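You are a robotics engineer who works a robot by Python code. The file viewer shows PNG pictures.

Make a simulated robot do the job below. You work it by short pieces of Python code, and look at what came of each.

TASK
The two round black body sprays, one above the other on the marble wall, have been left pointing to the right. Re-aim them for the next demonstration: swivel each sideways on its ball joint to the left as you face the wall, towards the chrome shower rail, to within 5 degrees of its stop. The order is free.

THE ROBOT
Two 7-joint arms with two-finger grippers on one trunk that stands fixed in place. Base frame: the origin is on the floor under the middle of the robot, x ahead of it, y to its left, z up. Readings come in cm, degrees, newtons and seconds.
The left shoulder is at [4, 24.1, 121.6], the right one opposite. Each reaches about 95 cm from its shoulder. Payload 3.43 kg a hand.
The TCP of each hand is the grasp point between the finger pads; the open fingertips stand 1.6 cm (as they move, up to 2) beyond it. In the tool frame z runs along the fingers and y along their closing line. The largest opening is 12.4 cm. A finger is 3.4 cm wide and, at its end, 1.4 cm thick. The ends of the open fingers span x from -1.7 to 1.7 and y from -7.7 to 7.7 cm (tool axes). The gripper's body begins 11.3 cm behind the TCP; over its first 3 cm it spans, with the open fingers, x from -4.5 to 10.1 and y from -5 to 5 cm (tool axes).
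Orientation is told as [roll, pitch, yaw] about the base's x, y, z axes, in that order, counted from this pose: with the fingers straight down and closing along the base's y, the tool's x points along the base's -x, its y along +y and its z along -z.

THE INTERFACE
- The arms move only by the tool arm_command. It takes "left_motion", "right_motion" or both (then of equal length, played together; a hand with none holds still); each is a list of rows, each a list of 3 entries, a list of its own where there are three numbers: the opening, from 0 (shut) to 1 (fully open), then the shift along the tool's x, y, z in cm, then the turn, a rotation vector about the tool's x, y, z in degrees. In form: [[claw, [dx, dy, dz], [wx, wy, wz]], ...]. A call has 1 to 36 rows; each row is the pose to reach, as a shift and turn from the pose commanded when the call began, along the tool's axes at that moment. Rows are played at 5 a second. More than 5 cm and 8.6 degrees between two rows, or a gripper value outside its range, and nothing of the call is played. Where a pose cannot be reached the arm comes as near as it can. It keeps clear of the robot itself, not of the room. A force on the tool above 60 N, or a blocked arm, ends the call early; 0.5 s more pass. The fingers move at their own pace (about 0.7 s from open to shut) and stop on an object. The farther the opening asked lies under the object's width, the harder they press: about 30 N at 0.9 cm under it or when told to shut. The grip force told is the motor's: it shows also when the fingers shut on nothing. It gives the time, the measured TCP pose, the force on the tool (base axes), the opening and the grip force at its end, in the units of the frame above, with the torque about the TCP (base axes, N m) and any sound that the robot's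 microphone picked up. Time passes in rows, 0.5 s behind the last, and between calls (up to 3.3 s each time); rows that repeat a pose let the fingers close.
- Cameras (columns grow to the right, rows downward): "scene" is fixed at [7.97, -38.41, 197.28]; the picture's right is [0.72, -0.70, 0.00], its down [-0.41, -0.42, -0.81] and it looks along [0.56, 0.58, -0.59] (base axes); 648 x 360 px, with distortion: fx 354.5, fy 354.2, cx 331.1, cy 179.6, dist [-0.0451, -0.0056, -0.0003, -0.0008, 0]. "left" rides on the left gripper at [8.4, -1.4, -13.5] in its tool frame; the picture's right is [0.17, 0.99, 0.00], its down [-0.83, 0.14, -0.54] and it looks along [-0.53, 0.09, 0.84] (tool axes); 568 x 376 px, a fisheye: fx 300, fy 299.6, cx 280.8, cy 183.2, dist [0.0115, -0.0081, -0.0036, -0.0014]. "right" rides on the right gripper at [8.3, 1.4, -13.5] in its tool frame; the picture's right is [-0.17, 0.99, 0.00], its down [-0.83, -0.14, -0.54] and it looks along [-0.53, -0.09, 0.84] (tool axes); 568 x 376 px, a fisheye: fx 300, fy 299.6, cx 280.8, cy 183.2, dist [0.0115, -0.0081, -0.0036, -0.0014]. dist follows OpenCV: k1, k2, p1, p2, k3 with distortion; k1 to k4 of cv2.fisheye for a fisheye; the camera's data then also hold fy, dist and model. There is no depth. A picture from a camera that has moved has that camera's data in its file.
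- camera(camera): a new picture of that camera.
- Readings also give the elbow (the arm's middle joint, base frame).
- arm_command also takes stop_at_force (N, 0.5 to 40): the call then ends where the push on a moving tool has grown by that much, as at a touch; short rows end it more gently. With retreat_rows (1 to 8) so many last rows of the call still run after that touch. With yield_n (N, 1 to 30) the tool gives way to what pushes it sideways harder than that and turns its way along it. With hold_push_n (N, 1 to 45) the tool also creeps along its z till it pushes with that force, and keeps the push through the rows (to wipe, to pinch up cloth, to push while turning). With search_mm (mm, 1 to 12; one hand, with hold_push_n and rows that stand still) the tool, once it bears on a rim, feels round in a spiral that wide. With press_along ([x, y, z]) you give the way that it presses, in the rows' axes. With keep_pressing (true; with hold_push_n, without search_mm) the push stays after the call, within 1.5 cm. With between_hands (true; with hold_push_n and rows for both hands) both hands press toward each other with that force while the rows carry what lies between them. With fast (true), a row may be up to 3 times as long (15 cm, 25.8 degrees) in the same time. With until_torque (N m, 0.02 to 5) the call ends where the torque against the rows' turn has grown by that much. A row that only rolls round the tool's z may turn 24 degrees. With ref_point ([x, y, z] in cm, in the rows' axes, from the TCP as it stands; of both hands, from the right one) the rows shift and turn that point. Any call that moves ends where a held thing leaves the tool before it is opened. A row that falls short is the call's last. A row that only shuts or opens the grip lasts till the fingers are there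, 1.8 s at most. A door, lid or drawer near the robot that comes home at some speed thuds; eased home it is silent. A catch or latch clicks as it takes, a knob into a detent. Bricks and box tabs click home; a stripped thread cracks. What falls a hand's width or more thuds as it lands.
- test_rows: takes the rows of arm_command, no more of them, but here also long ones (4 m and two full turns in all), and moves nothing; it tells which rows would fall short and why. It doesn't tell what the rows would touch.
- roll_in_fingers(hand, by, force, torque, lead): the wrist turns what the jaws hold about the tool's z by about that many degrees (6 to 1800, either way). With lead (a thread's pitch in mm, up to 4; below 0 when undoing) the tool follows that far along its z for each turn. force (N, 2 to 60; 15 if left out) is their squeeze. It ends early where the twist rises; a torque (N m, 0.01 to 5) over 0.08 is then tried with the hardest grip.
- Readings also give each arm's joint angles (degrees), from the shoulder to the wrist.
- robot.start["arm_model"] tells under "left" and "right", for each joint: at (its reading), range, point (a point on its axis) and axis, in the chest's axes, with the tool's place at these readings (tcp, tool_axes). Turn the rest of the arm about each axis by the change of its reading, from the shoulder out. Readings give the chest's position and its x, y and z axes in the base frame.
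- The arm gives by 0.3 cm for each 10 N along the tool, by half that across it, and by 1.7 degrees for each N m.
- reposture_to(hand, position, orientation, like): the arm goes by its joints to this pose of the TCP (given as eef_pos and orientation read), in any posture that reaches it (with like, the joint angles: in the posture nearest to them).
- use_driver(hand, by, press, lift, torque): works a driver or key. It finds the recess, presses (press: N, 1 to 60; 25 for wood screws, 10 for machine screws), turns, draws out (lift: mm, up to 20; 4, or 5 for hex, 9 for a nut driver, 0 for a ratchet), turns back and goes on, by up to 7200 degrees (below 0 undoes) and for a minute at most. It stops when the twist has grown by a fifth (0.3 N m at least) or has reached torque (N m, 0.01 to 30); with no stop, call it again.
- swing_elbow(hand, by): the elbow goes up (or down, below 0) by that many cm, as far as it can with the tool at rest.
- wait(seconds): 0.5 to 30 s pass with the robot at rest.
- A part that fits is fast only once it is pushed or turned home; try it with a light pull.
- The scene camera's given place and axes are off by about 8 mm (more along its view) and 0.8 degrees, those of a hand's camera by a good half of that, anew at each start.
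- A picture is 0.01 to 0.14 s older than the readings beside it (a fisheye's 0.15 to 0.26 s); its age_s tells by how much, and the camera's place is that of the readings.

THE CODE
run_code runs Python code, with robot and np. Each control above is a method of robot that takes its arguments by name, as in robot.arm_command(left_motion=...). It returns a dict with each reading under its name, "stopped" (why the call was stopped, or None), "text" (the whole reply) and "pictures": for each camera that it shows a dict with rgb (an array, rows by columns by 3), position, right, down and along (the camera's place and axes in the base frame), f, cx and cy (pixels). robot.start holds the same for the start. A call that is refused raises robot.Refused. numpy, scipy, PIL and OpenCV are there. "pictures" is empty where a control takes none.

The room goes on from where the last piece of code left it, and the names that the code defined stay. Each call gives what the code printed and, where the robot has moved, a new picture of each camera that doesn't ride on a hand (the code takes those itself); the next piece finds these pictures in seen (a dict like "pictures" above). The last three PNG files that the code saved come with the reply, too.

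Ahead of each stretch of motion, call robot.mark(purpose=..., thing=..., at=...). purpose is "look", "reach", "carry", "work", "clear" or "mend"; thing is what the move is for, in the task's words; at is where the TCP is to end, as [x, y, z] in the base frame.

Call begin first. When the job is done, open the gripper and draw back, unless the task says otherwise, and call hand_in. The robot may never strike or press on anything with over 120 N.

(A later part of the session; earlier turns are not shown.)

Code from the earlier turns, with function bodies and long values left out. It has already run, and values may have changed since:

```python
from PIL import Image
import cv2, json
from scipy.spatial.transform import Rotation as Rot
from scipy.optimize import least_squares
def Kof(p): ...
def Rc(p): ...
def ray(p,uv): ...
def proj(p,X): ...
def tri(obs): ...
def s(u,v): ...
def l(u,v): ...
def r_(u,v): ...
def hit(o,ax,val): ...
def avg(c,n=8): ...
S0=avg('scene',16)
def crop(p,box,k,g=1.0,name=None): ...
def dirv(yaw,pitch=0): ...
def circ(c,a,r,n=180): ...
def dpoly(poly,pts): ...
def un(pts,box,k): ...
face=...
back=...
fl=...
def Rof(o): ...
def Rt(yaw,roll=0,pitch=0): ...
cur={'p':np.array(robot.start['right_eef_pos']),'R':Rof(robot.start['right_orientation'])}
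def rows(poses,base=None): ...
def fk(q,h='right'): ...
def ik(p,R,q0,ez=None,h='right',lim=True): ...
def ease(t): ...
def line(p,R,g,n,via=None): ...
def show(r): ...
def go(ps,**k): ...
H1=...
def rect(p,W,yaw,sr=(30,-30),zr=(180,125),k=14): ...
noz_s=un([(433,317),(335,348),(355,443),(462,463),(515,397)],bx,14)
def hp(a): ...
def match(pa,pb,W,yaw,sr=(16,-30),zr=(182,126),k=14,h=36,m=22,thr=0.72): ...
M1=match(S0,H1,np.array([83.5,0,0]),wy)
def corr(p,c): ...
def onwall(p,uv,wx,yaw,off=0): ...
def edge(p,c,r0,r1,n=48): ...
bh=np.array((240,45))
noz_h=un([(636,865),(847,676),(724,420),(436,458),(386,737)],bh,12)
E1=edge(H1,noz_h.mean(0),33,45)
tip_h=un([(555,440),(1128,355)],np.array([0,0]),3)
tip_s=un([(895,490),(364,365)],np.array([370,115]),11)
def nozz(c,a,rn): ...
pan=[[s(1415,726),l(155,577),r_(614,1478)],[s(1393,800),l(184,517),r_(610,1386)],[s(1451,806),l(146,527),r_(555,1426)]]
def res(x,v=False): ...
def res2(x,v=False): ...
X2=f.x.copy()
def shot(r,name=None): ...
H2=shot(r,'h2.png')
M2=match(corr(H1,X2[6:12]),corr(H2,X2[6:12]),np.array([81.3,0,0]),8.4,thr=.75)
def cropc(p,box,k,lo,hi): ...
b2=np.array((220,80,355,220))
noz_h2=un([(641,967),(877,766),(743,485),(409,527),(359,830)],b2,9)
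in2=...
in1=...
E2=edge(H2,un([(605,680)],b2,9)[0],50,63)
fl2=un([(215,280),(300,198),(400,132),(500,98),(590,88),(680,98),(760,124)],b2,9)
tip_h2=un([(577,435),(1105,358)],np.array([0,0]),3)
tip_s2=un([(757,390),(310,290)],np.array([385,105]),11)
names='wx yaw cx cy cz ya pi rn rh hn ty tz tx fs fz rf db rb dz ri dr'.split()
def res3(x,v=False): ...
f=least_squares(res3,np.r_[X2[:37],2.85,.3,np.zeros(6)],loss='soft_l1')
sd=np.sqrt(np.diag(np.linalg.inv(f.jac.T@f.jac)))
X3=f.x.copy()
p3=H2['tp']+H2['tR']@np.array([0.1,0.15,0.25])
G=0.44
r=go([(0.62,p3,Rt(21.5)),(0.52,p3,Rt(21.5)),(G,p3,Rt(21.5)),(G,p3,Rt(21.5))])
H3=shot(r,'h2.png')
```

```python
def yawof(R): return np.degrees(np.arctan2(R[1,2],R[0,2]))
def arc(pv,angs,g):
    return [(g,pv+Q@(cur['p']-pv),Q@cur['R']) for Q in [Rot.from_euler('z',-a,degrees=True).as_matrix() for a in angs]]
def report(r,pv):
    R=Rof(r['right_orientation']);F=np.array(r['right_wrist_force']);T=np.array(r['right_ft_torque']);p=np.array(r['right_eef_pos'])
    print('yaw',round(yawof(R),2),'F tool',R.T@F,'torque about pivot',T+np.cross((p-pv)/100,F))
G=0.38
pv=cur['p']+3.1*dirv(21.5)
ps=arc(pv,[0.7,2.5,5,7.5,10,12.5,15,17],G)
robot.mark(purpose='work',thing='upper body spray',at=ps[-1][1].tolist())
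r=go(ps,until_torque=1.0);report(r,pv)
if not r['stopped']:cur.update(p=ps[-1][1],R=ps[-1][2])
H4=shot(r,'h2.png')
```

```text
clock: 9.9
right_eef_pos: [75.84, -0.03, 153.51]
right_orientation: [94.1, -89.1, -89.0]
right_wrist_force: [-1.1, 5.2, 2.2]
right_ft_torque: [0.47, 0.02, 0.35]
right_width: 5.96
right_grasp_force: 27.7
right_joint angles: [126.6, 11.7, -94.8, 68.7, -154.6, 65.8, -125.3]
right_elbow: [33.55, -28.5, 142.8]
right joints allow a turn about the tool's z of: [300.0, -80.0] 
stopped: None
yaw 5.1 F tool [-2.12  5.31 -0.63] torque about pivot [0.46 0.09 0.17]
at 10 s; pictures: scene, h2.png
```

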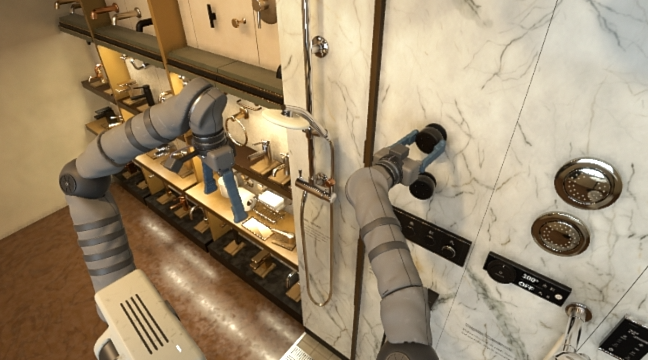

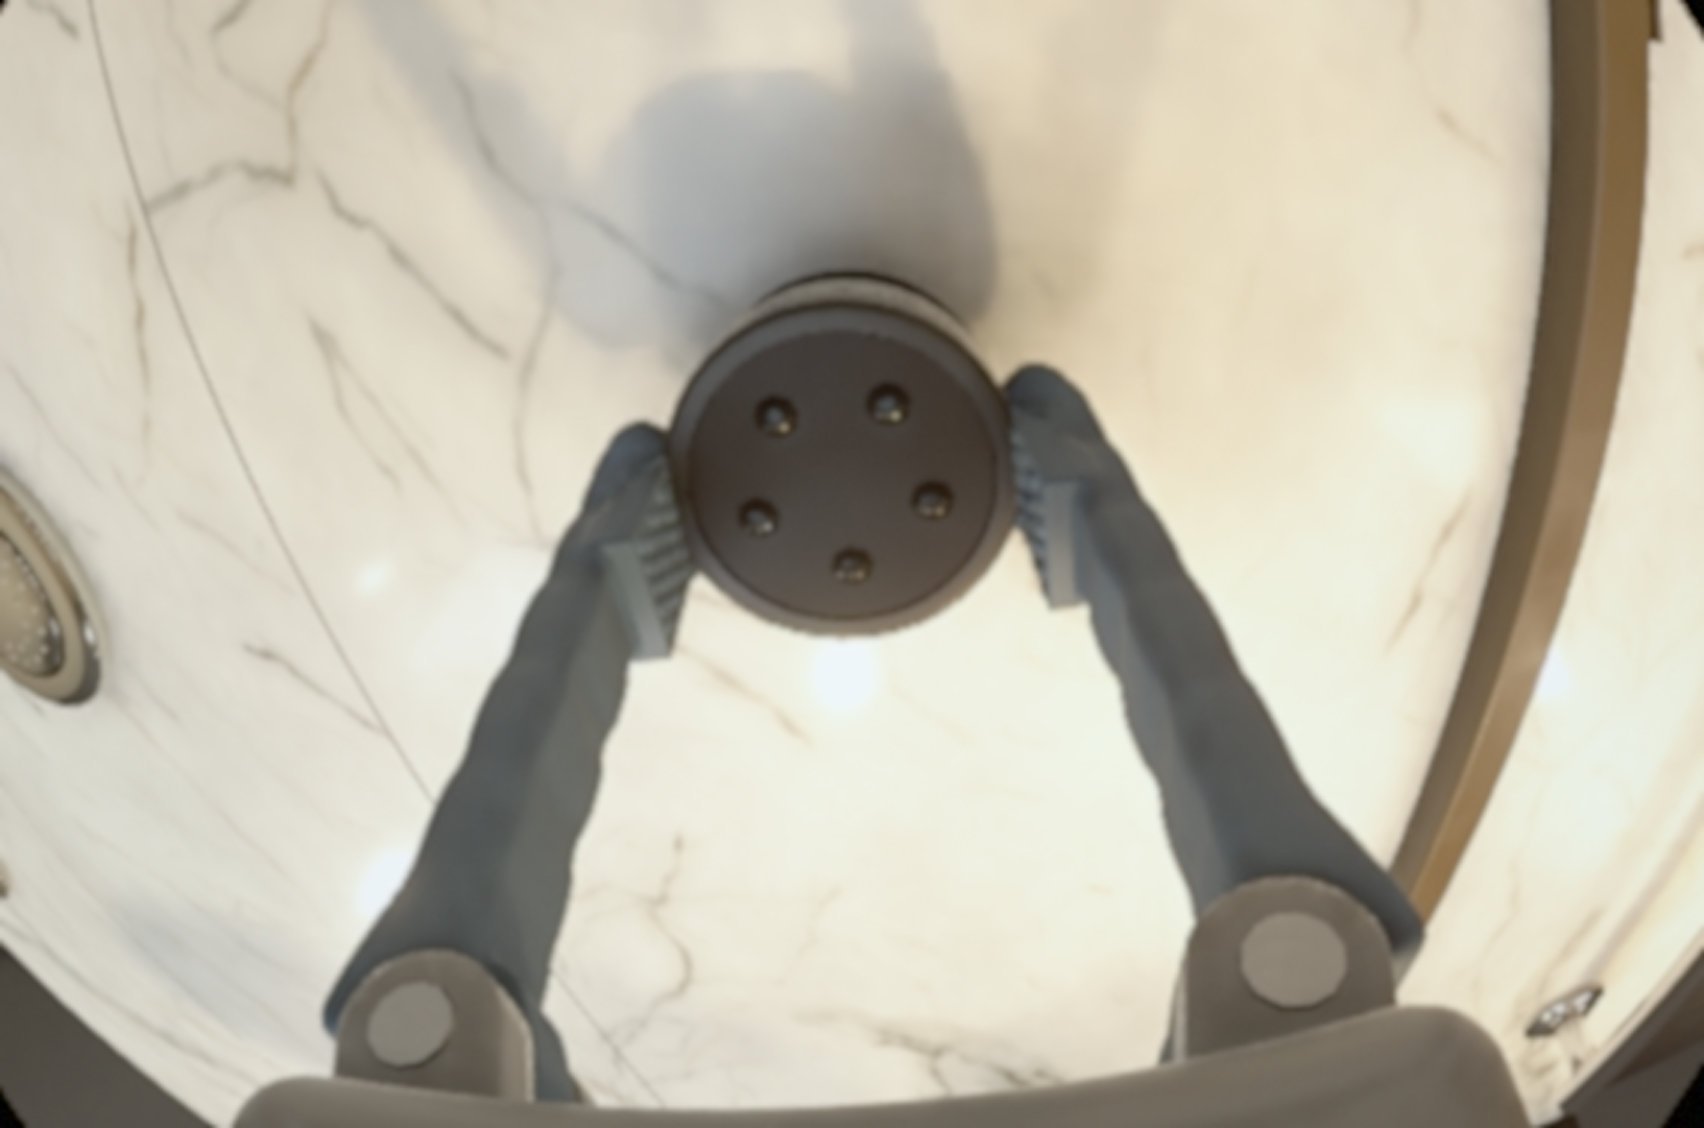

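```python
def arc2(p0,R0_,pv,up,angs,g):
    return [(g,pv+Q@(p0-pv),Q@R0_) for Q in [Rot.from_rotvec(-a*up,degrees=True).as_matrix() for a in angs]]
upU=dirv(9,90+7.9);pv=p3+3.2*dirv(21.5)+[0,0,0.3]
ps=arc2(p3,Rt(21.5),pv,upU,np.arange(18.2,42,1.2),G)
print(len(ps),robot.test_rows(right_motion=rows(ps))['text'])
robot.mark(purpose='work',thing='upper body spray',at=ps[12][1].tolist())
r=go(ps,until_torque=0.45);report(r,pv)
H5=shot(r,'h2.png');S5=avg('scene',8);crop(S5,(385,105,485,205),11,0.7,'s1.png');
```

```text
20 every row is in reach
clock: 11.0
right_eef_pos: [75.97, 0.02, 153.32]
right_orientation: [103.9, -88.4, -100.4]
right_wrist_force: [-1.4, 2.3, -0.7]
right_ft_torque: [0.08, 0.05, 0.09]
right_width: 5.96
right_grasp_force: 27.7
right_joint angles: [128.3, 10.4, -97.9, 68.2, -154.4, 66.6, -122.2]
right_elbow: [32.96, -27.67, 143.75]
right joints allow a turn about the tool's z of: [300.0, -80.0]
stopped in row 4 (right hand): the torque grew by the amount asked; the commanded pose is now the measured one 
stopped: stopped in row 4 (right hand): the torque grew by the amount asked; the commanded pose is now the measured one
yaw 3.49 F tool [ 0.76  2.36 -1.26] torque about pivot [0.09 0.03 0.01]
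at 11 s; pictures: scene, h2.png, s1.png
```

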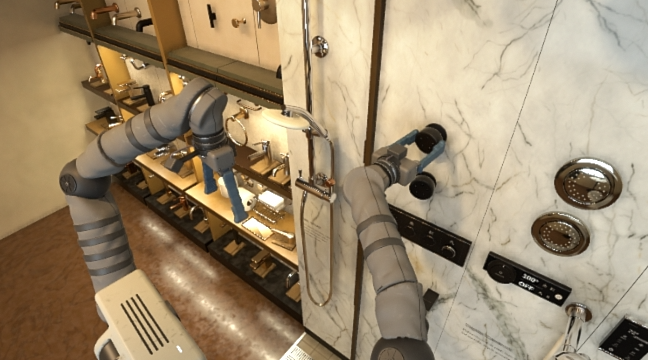

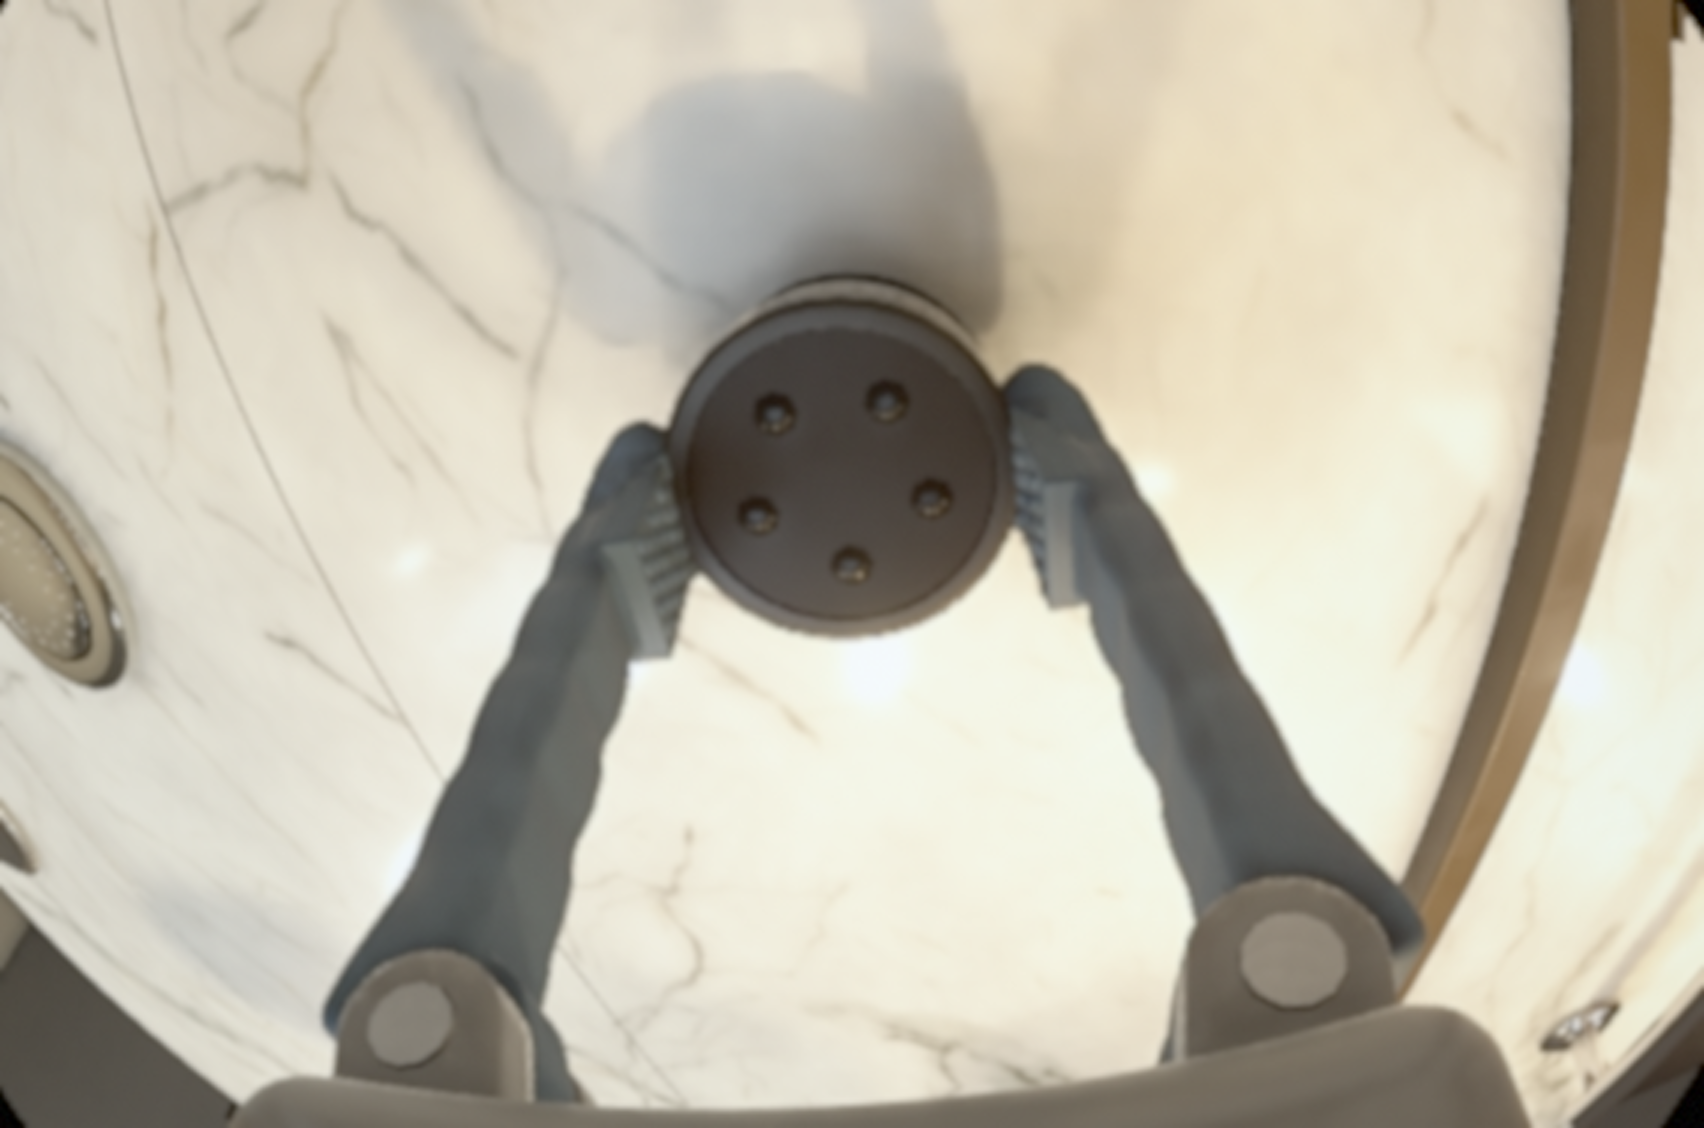

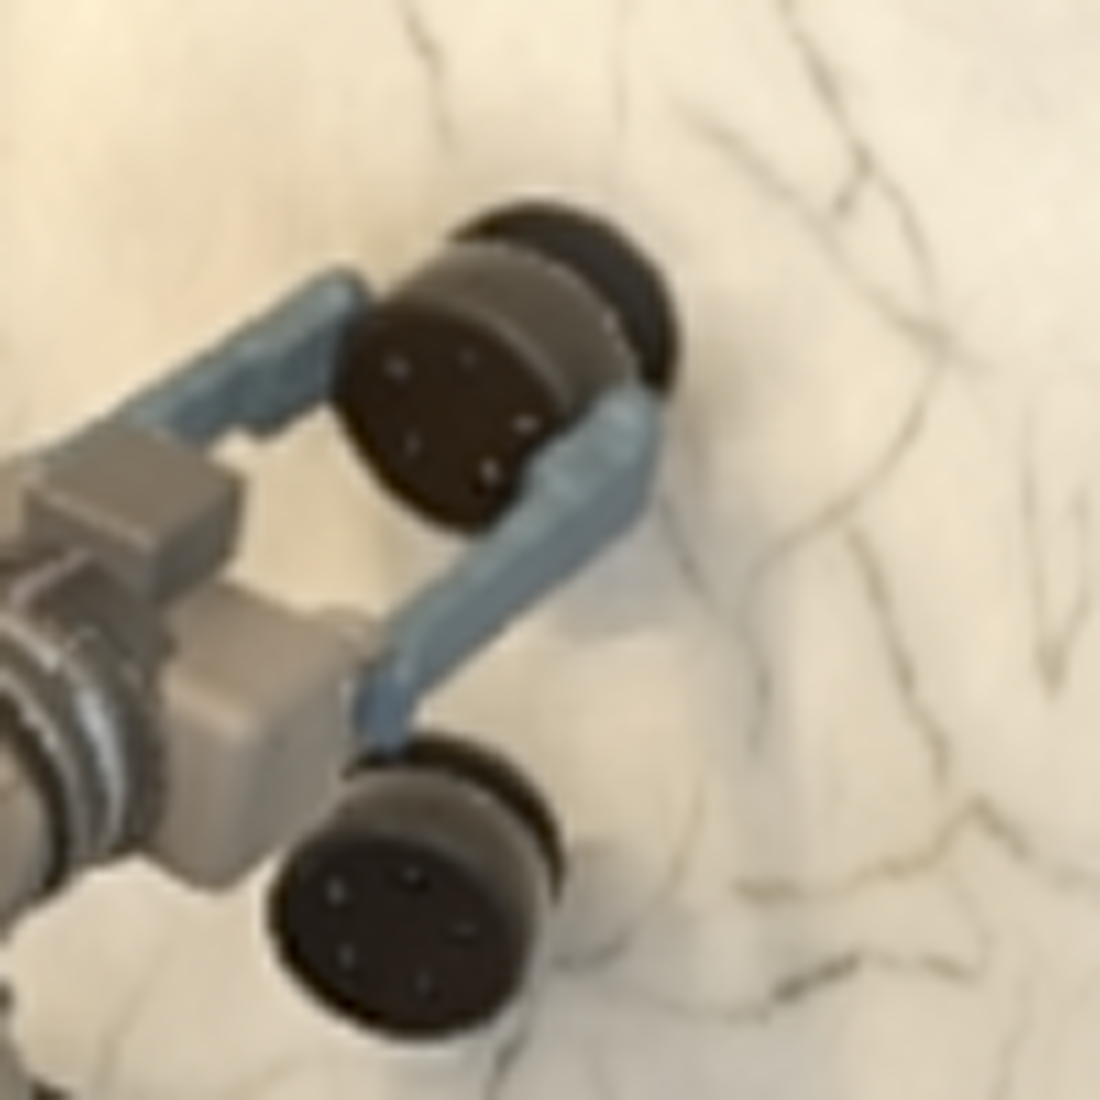

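```python
pv=cur['p']+3.2*cur['R'][:,2]+[0,0,0.3]
ps=arc2(cur['p'],cur['R'],pv,upU,np.arange(1.2,24.1,1.2),G)
robot.mark(purpose='work',thing='upper body spray',at=ps[10][1].tolist())
r=go(ps,until_torque=0.8);report(r,pv)
H5=shot(r,'h2.png');S5=avg('scene',8);crop(S5,(385,105,485,205),11,0.7,'s1.png');
```

```text
clock: 17.5
right_eef_pos: [75.5, 1.54, 153.63]
right_orientation: [83.8, -85.6, -104.2]
right_wrist_force: [-13.6, 2.9, 0.1]
right_ft_torque: [0.01, -0.04, -0.15]
right_width: 4.89
right_grasp_force: 4.8
right_joint angles: [133.8, -13.4, -117.6, 40.9, -144.2, 82.9, -121.7]
right_elbow: [30.09, -12.8, 144.9]
right joints allow a turn about the tool's z of: [300.0, -50.0] 
stopped: None
yaw -20.38 F tool [ -0.14  -2.01 -13.76] torque about pivot [ 0.01 -0.03 -0.08]
at 18 s; pictures: scene, h2.png, s1.png
```

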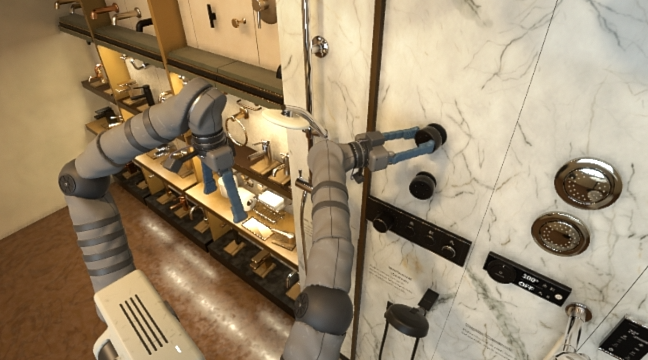

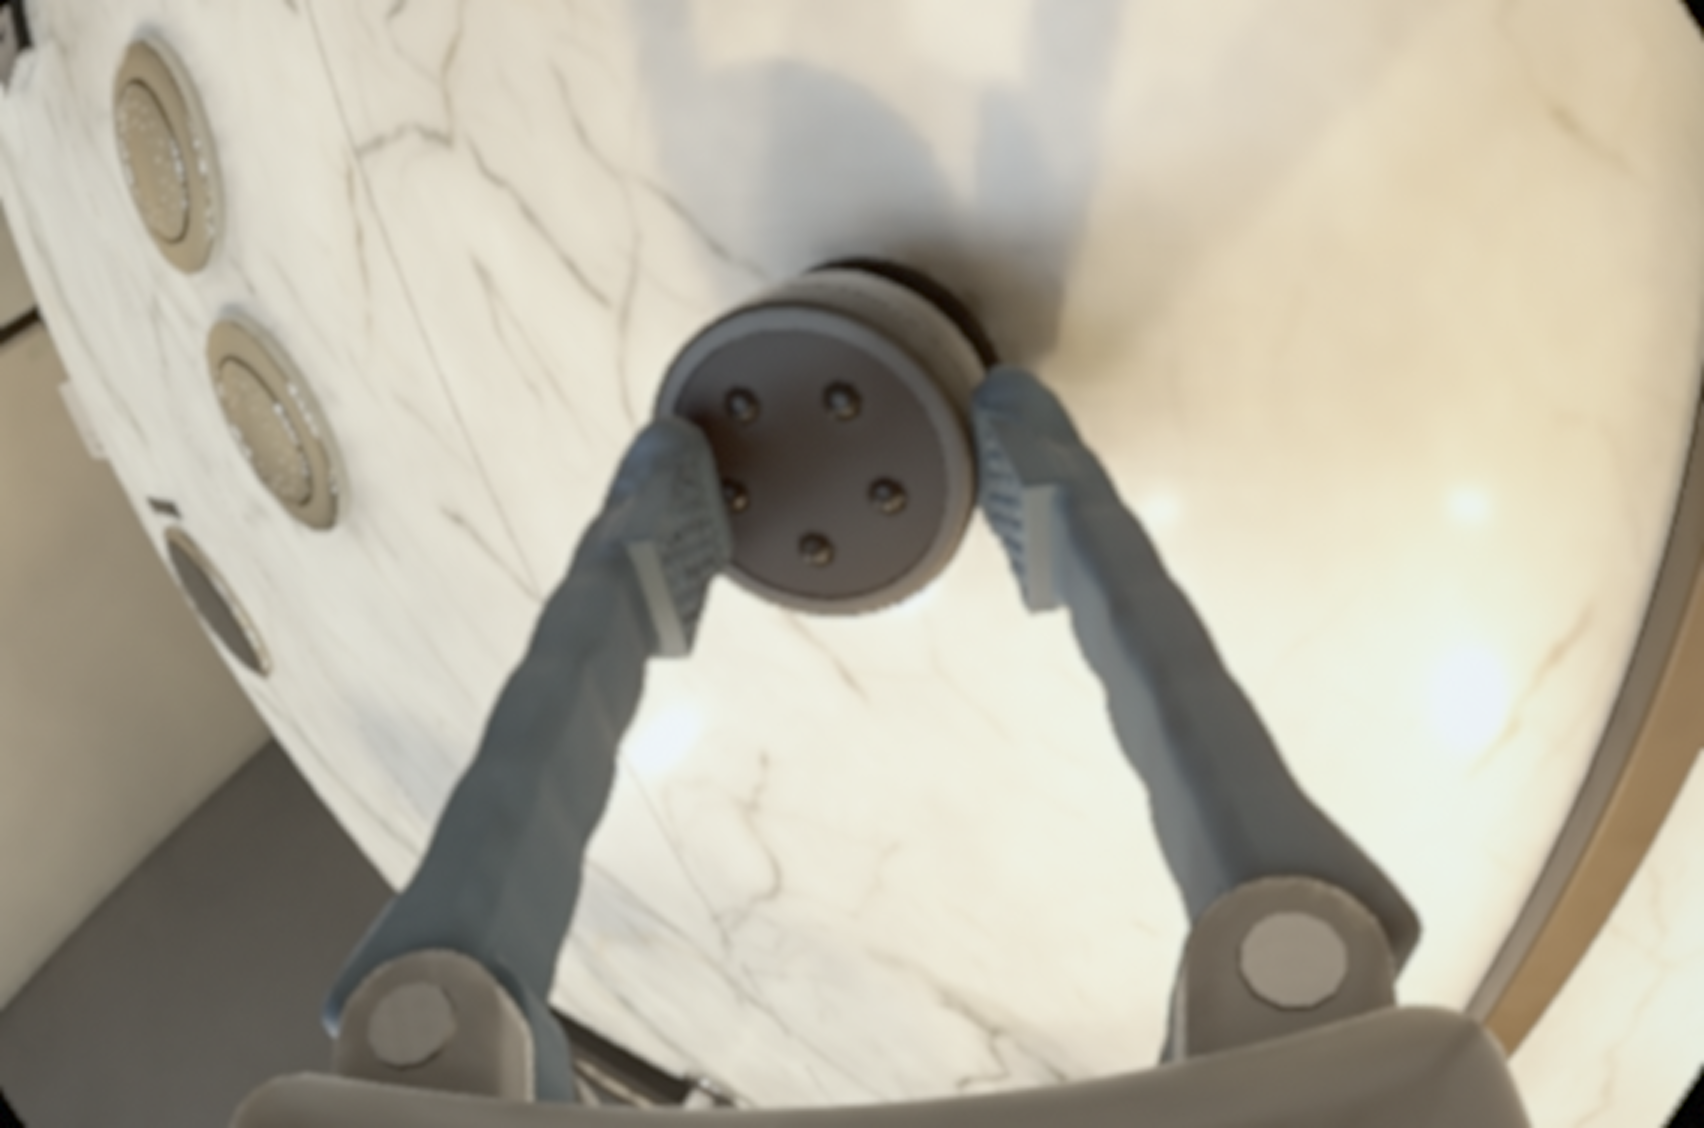

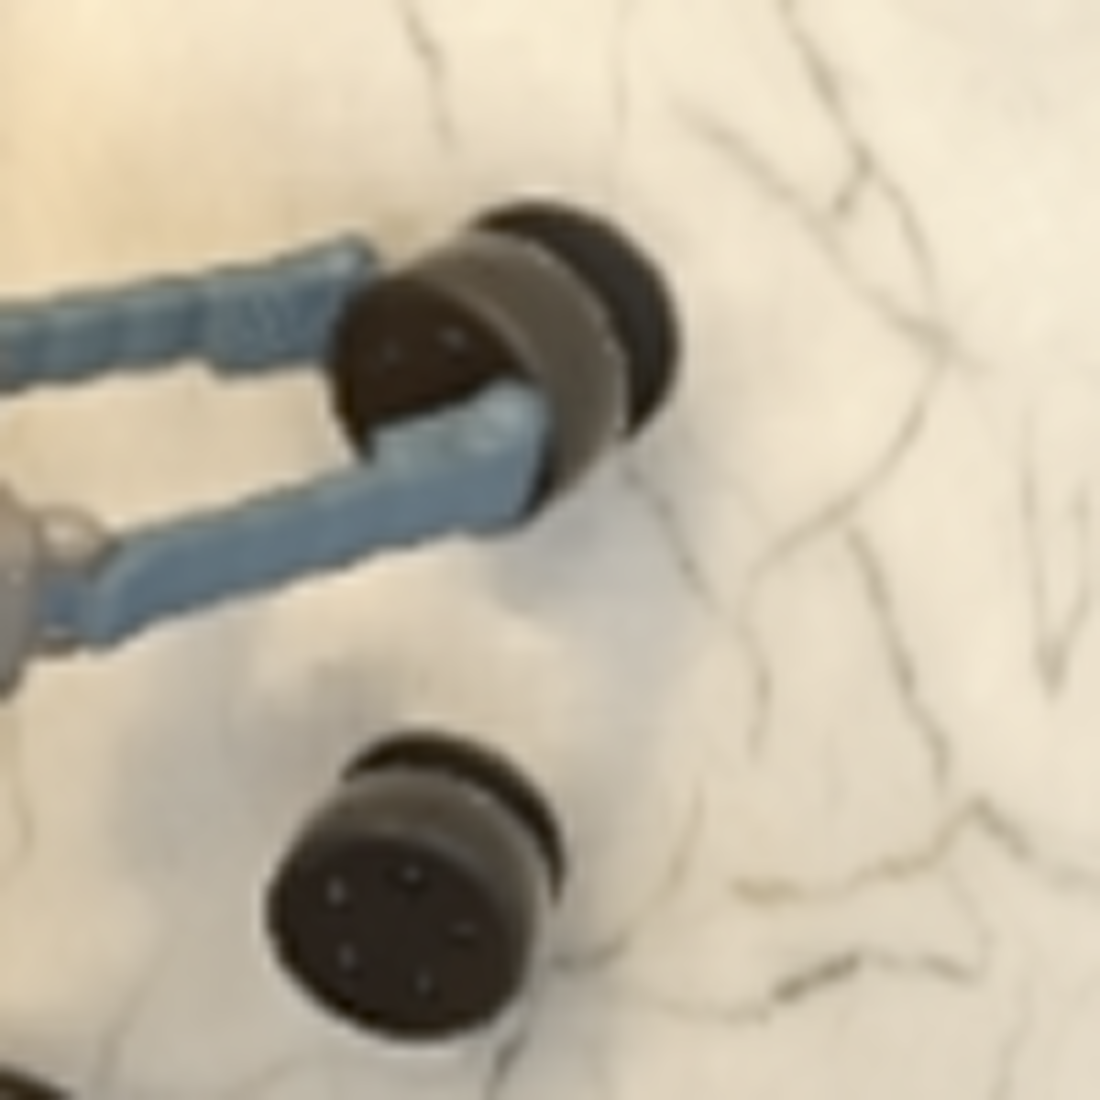

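```python
H6=H5
b6=np.array((210,78,345,218));Image.fromarray(cropc(H6,b6,9,0,110)).save('crop.png')
Image.fromarray(np.hstack([cropc(H3,b6,7,0,110),cropc(H4,b6,7,0,110)])).save('crop2.png');print(ps[-1][1],cur['p'])
```

```text
[ 76.16   1.34 153.38] [ 75.5    1.54 153.63]
at 18 s; pictures: crop.png, crop2.png
```

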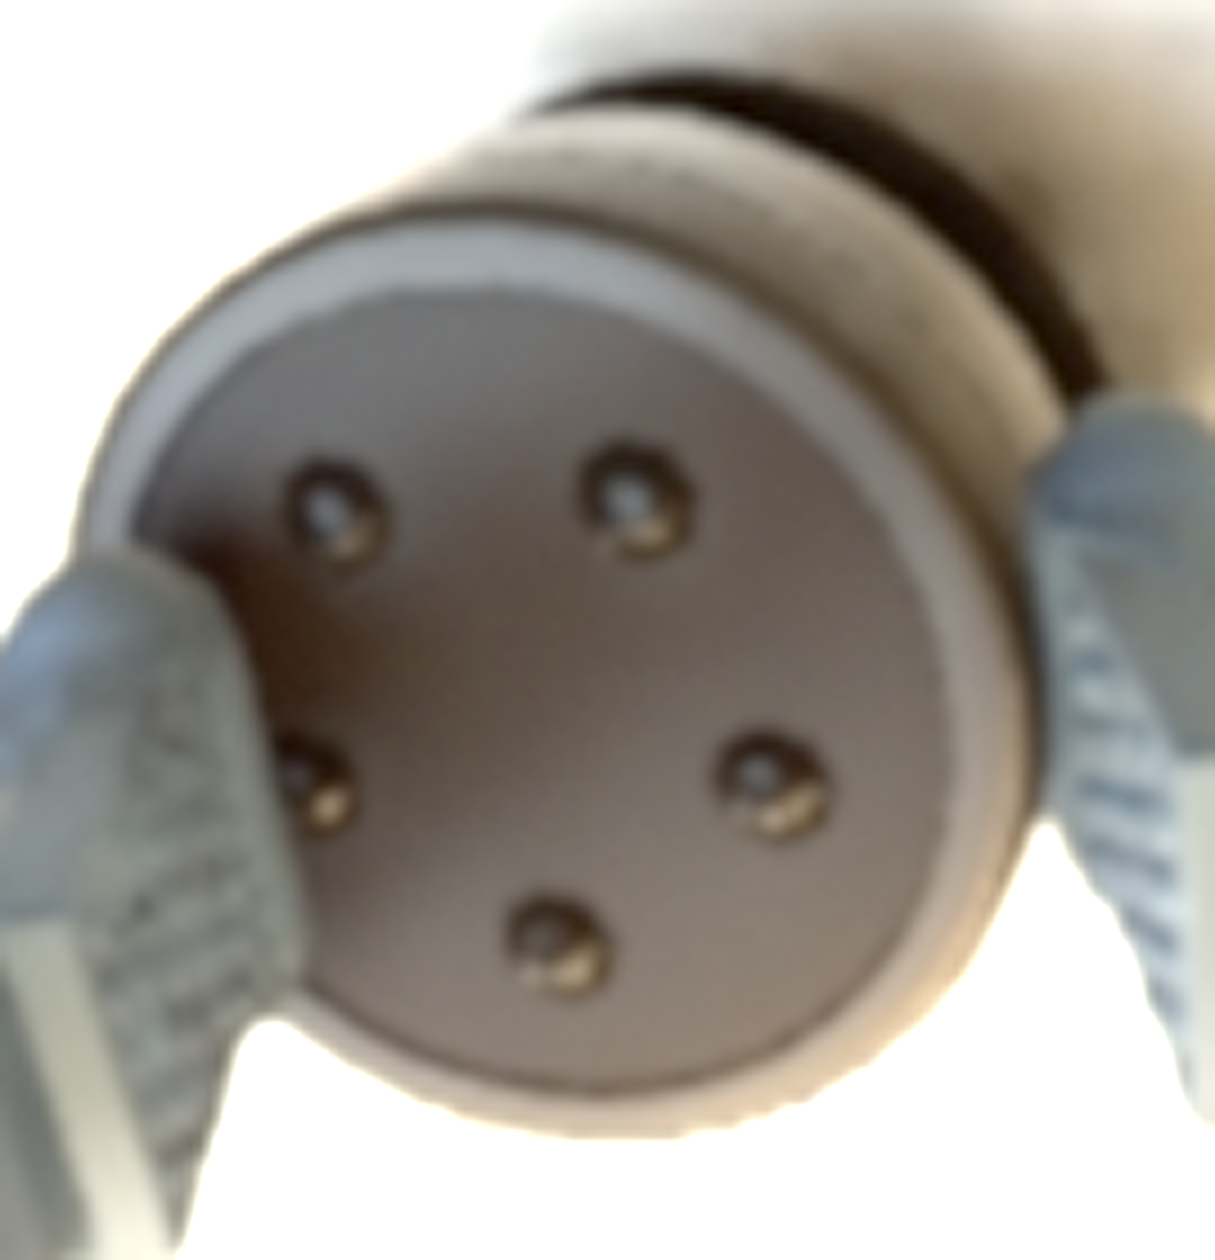

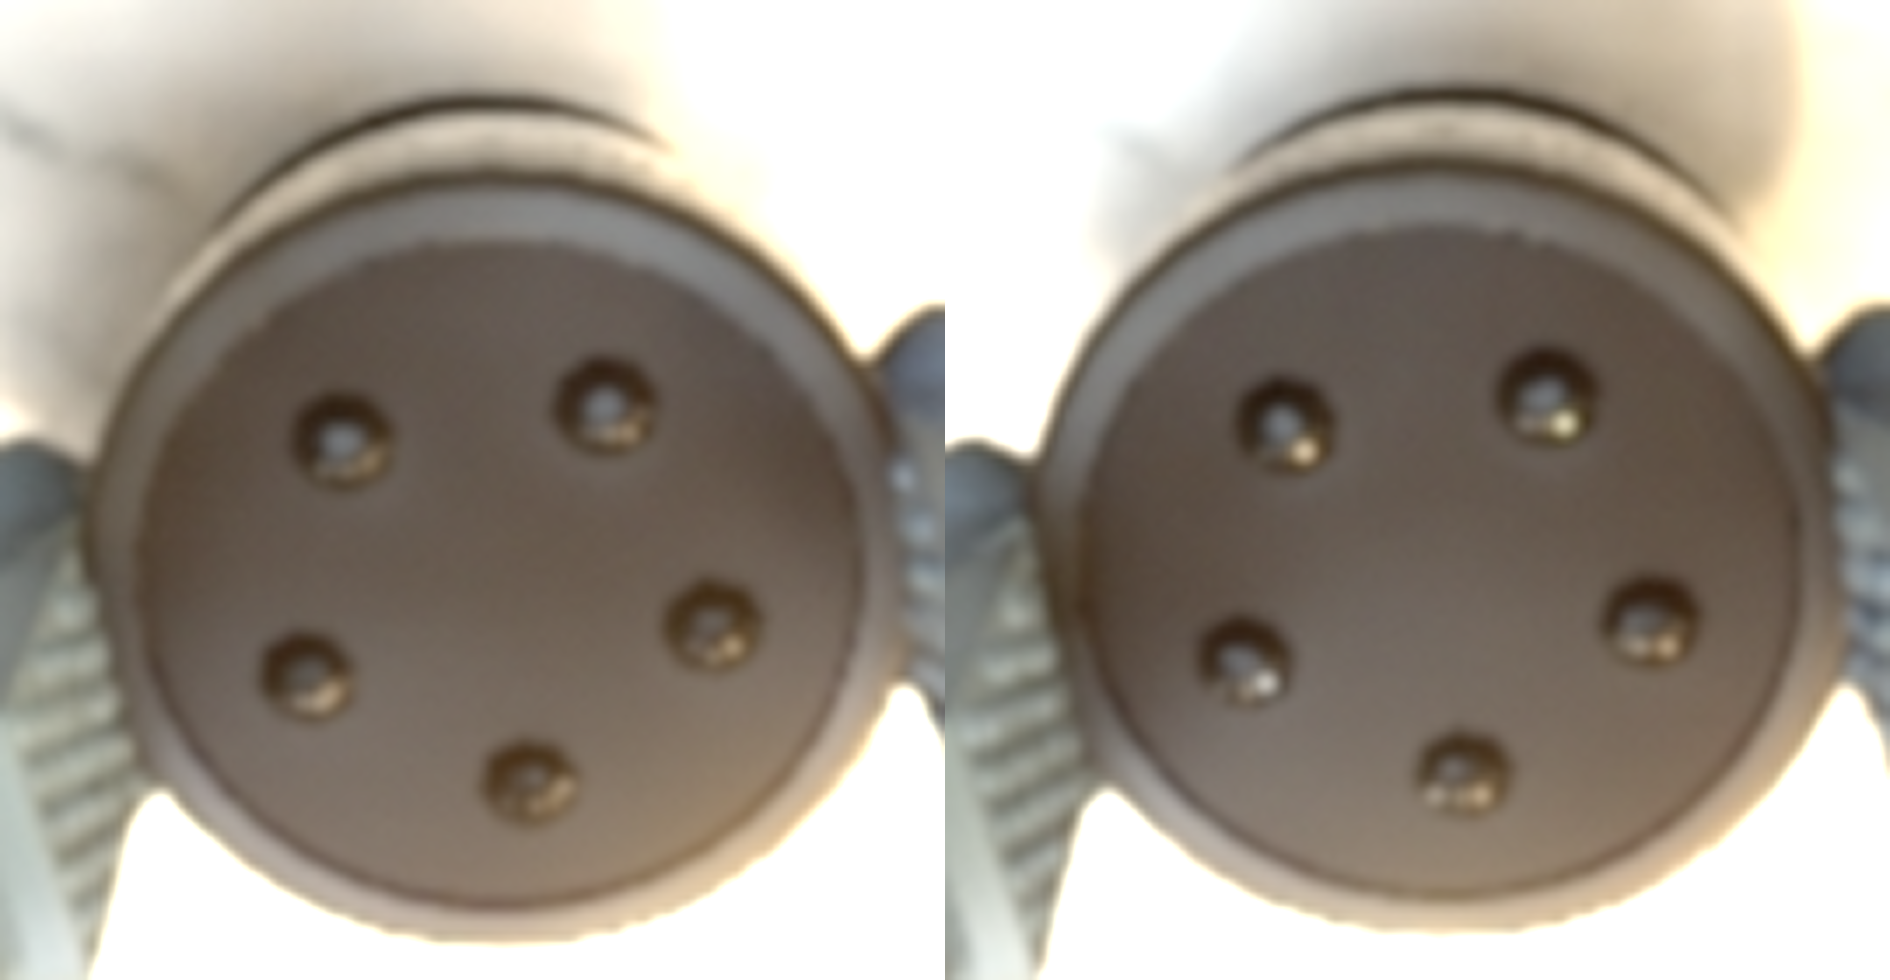

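```python
PX=dict(zip(names,X3[18:]));CHc=X3[6:12];CS=X3[:6];WY=PX['yaw']
def headR(a,t,ro=0):
    # columns: inward axis, left, up ; a>0 = points right, t>0 = points down
    return (Rot.from_euler('z',WY,degrees=True)*Rot.from_euler('y',-t,degrees=True)*Rot.from_euler('z',a,degrees=True)*Rot.from_euler('x',ro,degrees=True)).as_matrix()
def nozR(c,R):
    t=np.radians(np.arange(5)*72);return c-PX['hn']*R[:,0]+PX['rn']*(np.outer(np.sin(t),R[:,1])+np.outer(np.cos(t),R[:,2]))
def fithead(H,noz,inn=None,c0=None,wts=None):
    Q=corr(H,CHc);w=np.ones(5) if wts is None else np.array(wts)
    def f(x):
        R=headR(*x[3:6]);o=list(((proj(Q,nozR(x[:3],R))-noz)*w[:,None]).ravel()/.25)
        if inn is not None:o+=list(dpoly(proj(Q,circ(x[:3],R[:,0],PX['ri'])),inn)/.4)
        return o
    g=least_squares(f,np.r_[[76.5,0,153.3] if c0 is None else c0,0,5,0]);sd=np.sqrt(np.diag(np.linalg.inv(g.jac.T@g.jac)))
    R=headR(*g.x[3:6])
    print('centre',g.x[:3],'side/tilt/roll',g.x[3:],'+-',sd[3:],'rms',round(np.sqrt(np.mean(g.fun**2)),2),'pivot(3)',g.x[:3]+3*R[:,0],'in tool',H['tR'].T@(g.x[:3]-H['tp']),'hand side',round(yawof(H['tR'])-WY,1));return g.x
fithead(H1,noz_h,in1);fithead(H2,noz_h2,in2)
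fithead(H3,un([(529,782),(713,625),(604,407),(342,440),(307,675)],b6,7),un([(500,240),(700,288),(820,410),(862,560),(810,750),(680,868),(510,907),(330,862),(190,735),(138,560),(190,400),(330,275)],b6,7))
fithead(H4,un(np.array([(1463,773),(1650,621),(1548,396),(1285,425),(1245,662)])-[945,0],b6,7),un(np.array([(1440,226),(1640,277),(1760,400),(1800,555),(1750,738),(1620,858),(1450,898),(1270,852),(1130,722),(1080,550),(1130,392),(1270,262)])-[945,0],b6,7))
fithead(H6,un([(558,948),(772,785),(636,500),(336,513),(306,783)],b6,9),un([(460,287),(600,305),(740,370),(860,490),(930,630),(953,770),(920,915),(830,1025),(720,1080),(600,1093),(450,1065),(330,1005),(135,520),(200,400),(320,315)],b6,9),wts=[1,1,1,1,.3]);
```

```text
centre [ 76.47  -1.   153.25] side/tilt/roll [14.26 10.38  2.6 ] +- [3.   3.17 0.8 ] rms 0.62 pivot(3) [ 79.18   0.17 153.78] in tool [ 0.87  0.93 10.18] hand side 13.1
centre [ 76.41  -1.02 153.16] side/tilt/roll [13.21  7.77  2.11] +- [0.65 0.67 0.27] rms 0.56 pivot(3) [ 79.17   0.11 153.56] in tool [0.27 0.17 0.35] hand side 12.8
centre [ 76.43  -1.03 153.26] side/tilt/roll [13.49  6.32  1.64] +- [0.65 0.67 0.28] rms 0.81 pivot(3) [ 79.18   0.11 153.58] in tool [ 0.25 -0.11  0.22] hand side 12.8
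centre [ 76.16  -0.08 153.27] side/tilt/roll [-2.92  7.2   1.97] +- [0.7  0.69 0.25] rms 0.98 pivot(3) [ 79.12   0.24 153.65] in tool [ 0.24 -0.08  0.32] hand side -3.6
centre [ 76.17   0.44 153.36] side/tilt/roll [-11.99   5.39   2.19] +- [0.55 0.46 0.35] rms 0.79 pivot(3) [ 79.15   0.28 153.64] in tool [ 0.19 -0.82  1.01] hand side -29.2
at 18 s; pictures: none, as the robot has not moved
```

```python
cur.update(p=ps[-1][1],R=ps[-1][2])
PVU=np.array([79.15,0.24,153.63]);upU=dirv(WY,96.0)
def gpose(PV,up,side,tilt,back=0,pitch=0,L=3.0):
    Q=Rot.from_rotvec(side*up,degrees=True).as_matrix();R=Q@Rt(WY,0,pitch)
    return PV-L*(Q@dirv(WY,tilt))-back*R[:,2],R
ps=[(0.5,cur['p']-0.9*cur['R'][:,2]+0.3*cur['R'][:,1],cur['R'])]
for g,sd_,bk in [(0.64,-27.5,1.6),(0.66,-24,1.9),(0.66,-19.5,1.9),(0.66,-15.5,1.6),(0.66,-13,0.9),(0.66,-12,0.2),(0.62,-12,-0.1),(0.52,-12,-0.1),(G,-12,-0.1)]:
    ps.append((g,)+gpose(PVU,upU,sd_,6,bk))
for q in rows(ps):print(q[0],np.array(q[1]),np.array(q[2]))
robot.mark(purpose='mend',thing='upper body spray',at=ps[-1][1].tolist())
r=go(ps);report(r,PVU)
H7=shot(r,'h2.png');Image.fromarray(cropc(H7,b6,9,0,110)).save('crop.png')
```

```text
0.5 [-0.   0.3 -0.9] [0. 0. 0.]
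0.64 [ 0.01 -0.13 -1.4 ] [-1.87  0.2  -1.93]
0.66 [-0.   -0.44 -1.68] [-5.36  0.25 -2.29]
0.66 [-0.02 -0.82 -1.63] [-9.83  0.32 -2.75]
0.66 [-0.03 -1.08 -1.27] [-13.81   0.38  -3.16]
0.66 [-0.03 -1.08 -0.55] [-16.3    0.42  -3.41]
0.66 [-0.03 -0.94  0.14] [-17.29   0.43  -3.52]
0.62 [-0.02 -0.85  0.43] [-17.29   0.43  -3.52]
0.52 [-0.02 -0.85  0.43] [-17.29   0.43  -3.52]
0.38 [-0.02 -0.85  0.43] [-17.29   0.43  -3.52]
clock: 20.5
right_eef_pos: [76.32, 0.46, 153.44]
right_orientation: [88.4, -89.0, -91.1]
right_wrist_force: [-0.5, 2.0, -0.3]
right_mean force: [0.19, 1.29, 0.78]
right_ft_torque: [-0.02, -0.02, -0.01]
right_width: 6.17
right_grasp_force: 29.8
right_joint angles: [135.2, 3.5, -111.5, 62.7, -145.8, 66.5, -116.1]
right_elbow: [30.79, -23.47, 146.91]
right joints allow a turn about the tool's z of: [300.0, -70.0] 
stopped: None
yaw -2.7 F tool [ 0.33  1.97 -0.59] torque about pivot [-0.02 -0.03 -0.07]
at 21 s; pictures: scene, h2.png, crop.png
```

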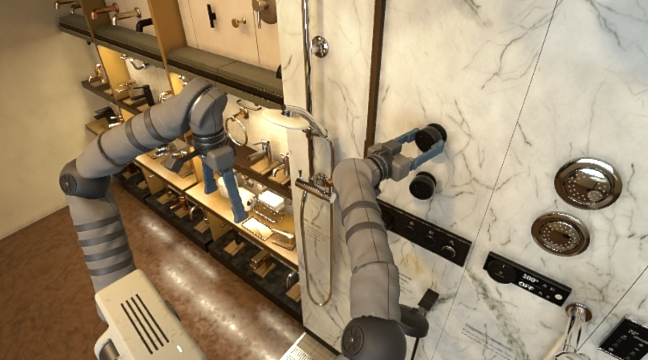

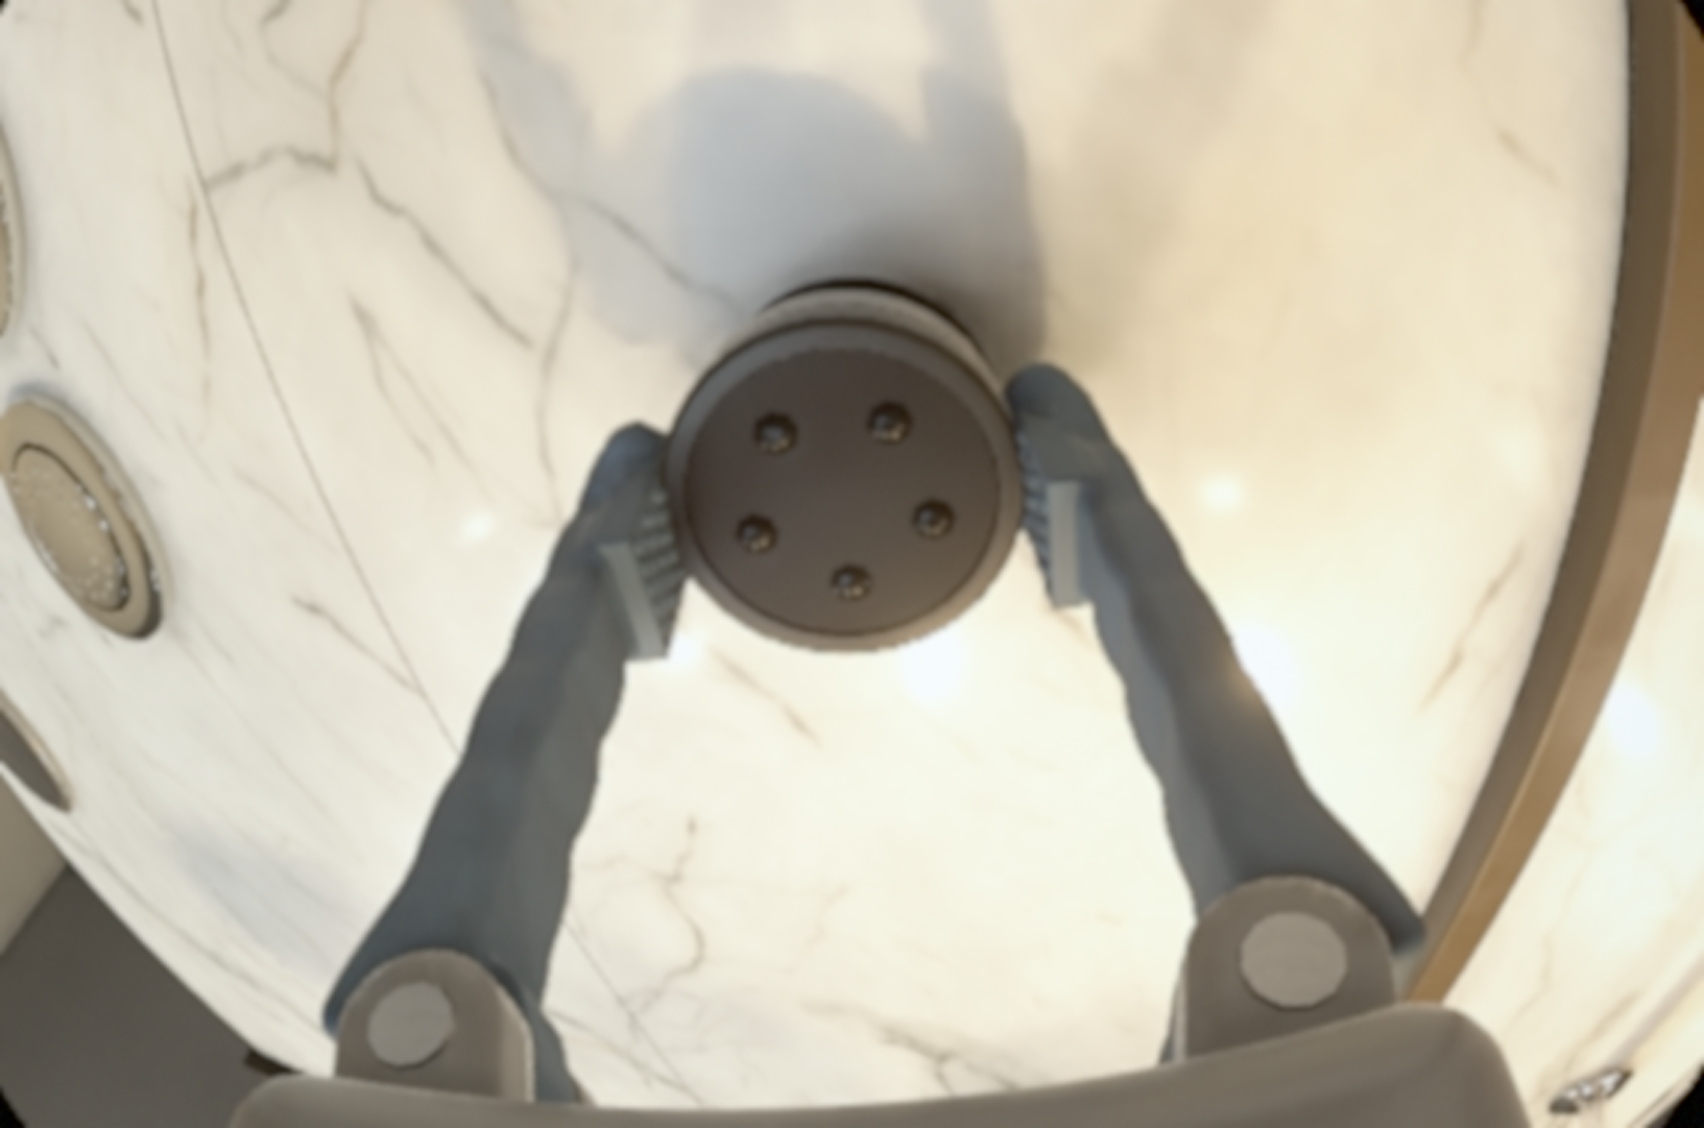

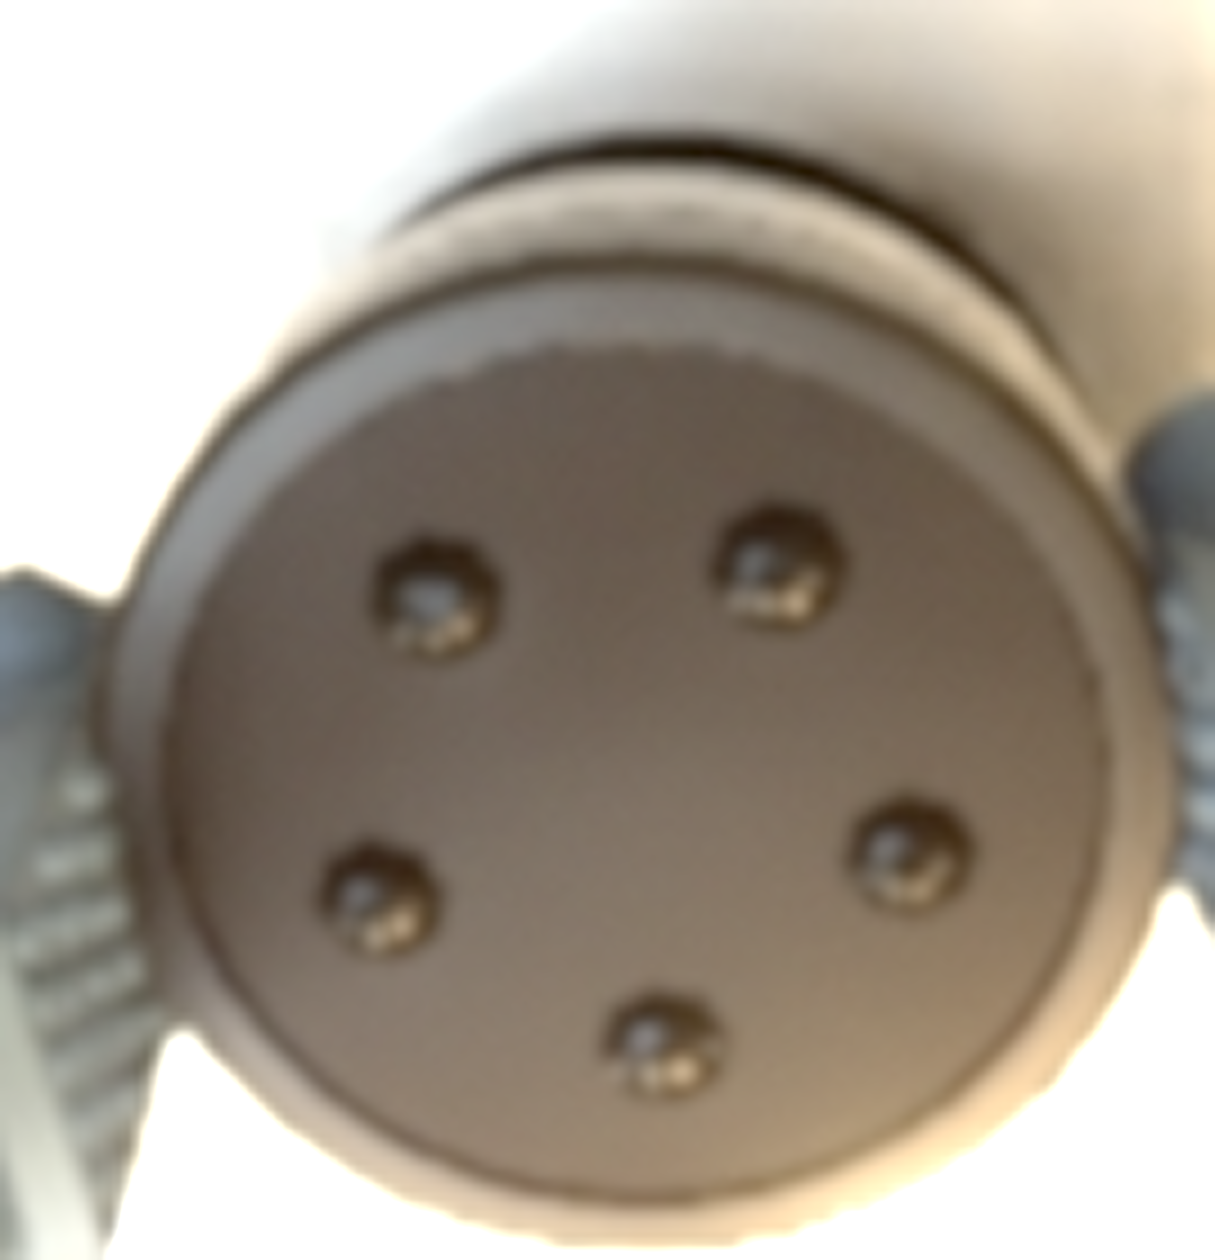

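```python
n7=un([(663,1044),(911,853),(779,566),(436,597),(380,899)],b6,9)
x7=fithead(H7,n7,un([(620,343),(800,378),(960,475),(1070,630),(1108,780),(1070,960),(960,1100),(810,1180),(650,1203),(470,1170),(310,1065),(200,915),(163,760),(205,590),(320,450),(460,375)],b6,9))
ps=[(G,)+gpose(PVU,upU,a,6,-0.1) for a in (-13.2,-14.6,-16,-17)]
robot.mark(purpose='work',thing='upper body spray',at=ps[-1][1].tolist())
r=go(ps);report(r,PVU)
H8=shot(r);Image.fromarray(cropc(H8,b6,9,0,110)).save('crop.png')
```

```text
centre [ 76.18   0.35 153.29] side/tilt/roll [-8.69  5.17  1.72] +- [0.55 0.55 0.26] rms 0.91 pivot(3) [ 79.17   0.36 153.55] in tool [ 0.15 -0.12 -0.14] hand side -11.6
clock: 21.8
right_eef_pos: [76.17, 0.57, 153.36]
right_orientation: [84.7, -88.7, -91.6]
right_wrist_force: [-1.7, 1.2, 0.6]
right_ft_torque: [-0.01, 0.03, 0.45]
right_width: 6.17
right_grasp_force: 30.0
right_joint angles: [135.5, -0.2, -113.2, 58.9, -145.4, 70.6, -116.8]
right_elbow: [30.27, -21.21, 147.17]
right joints allow a turn about the tool's z of: [300.0, -70.0] 
stopped: None
yaw -6.9 F tool [-0.57  1.   -1.83] torque about pivot [-0.    0.05  0.42]
at 22 s; pictures: scene, crop.png
```

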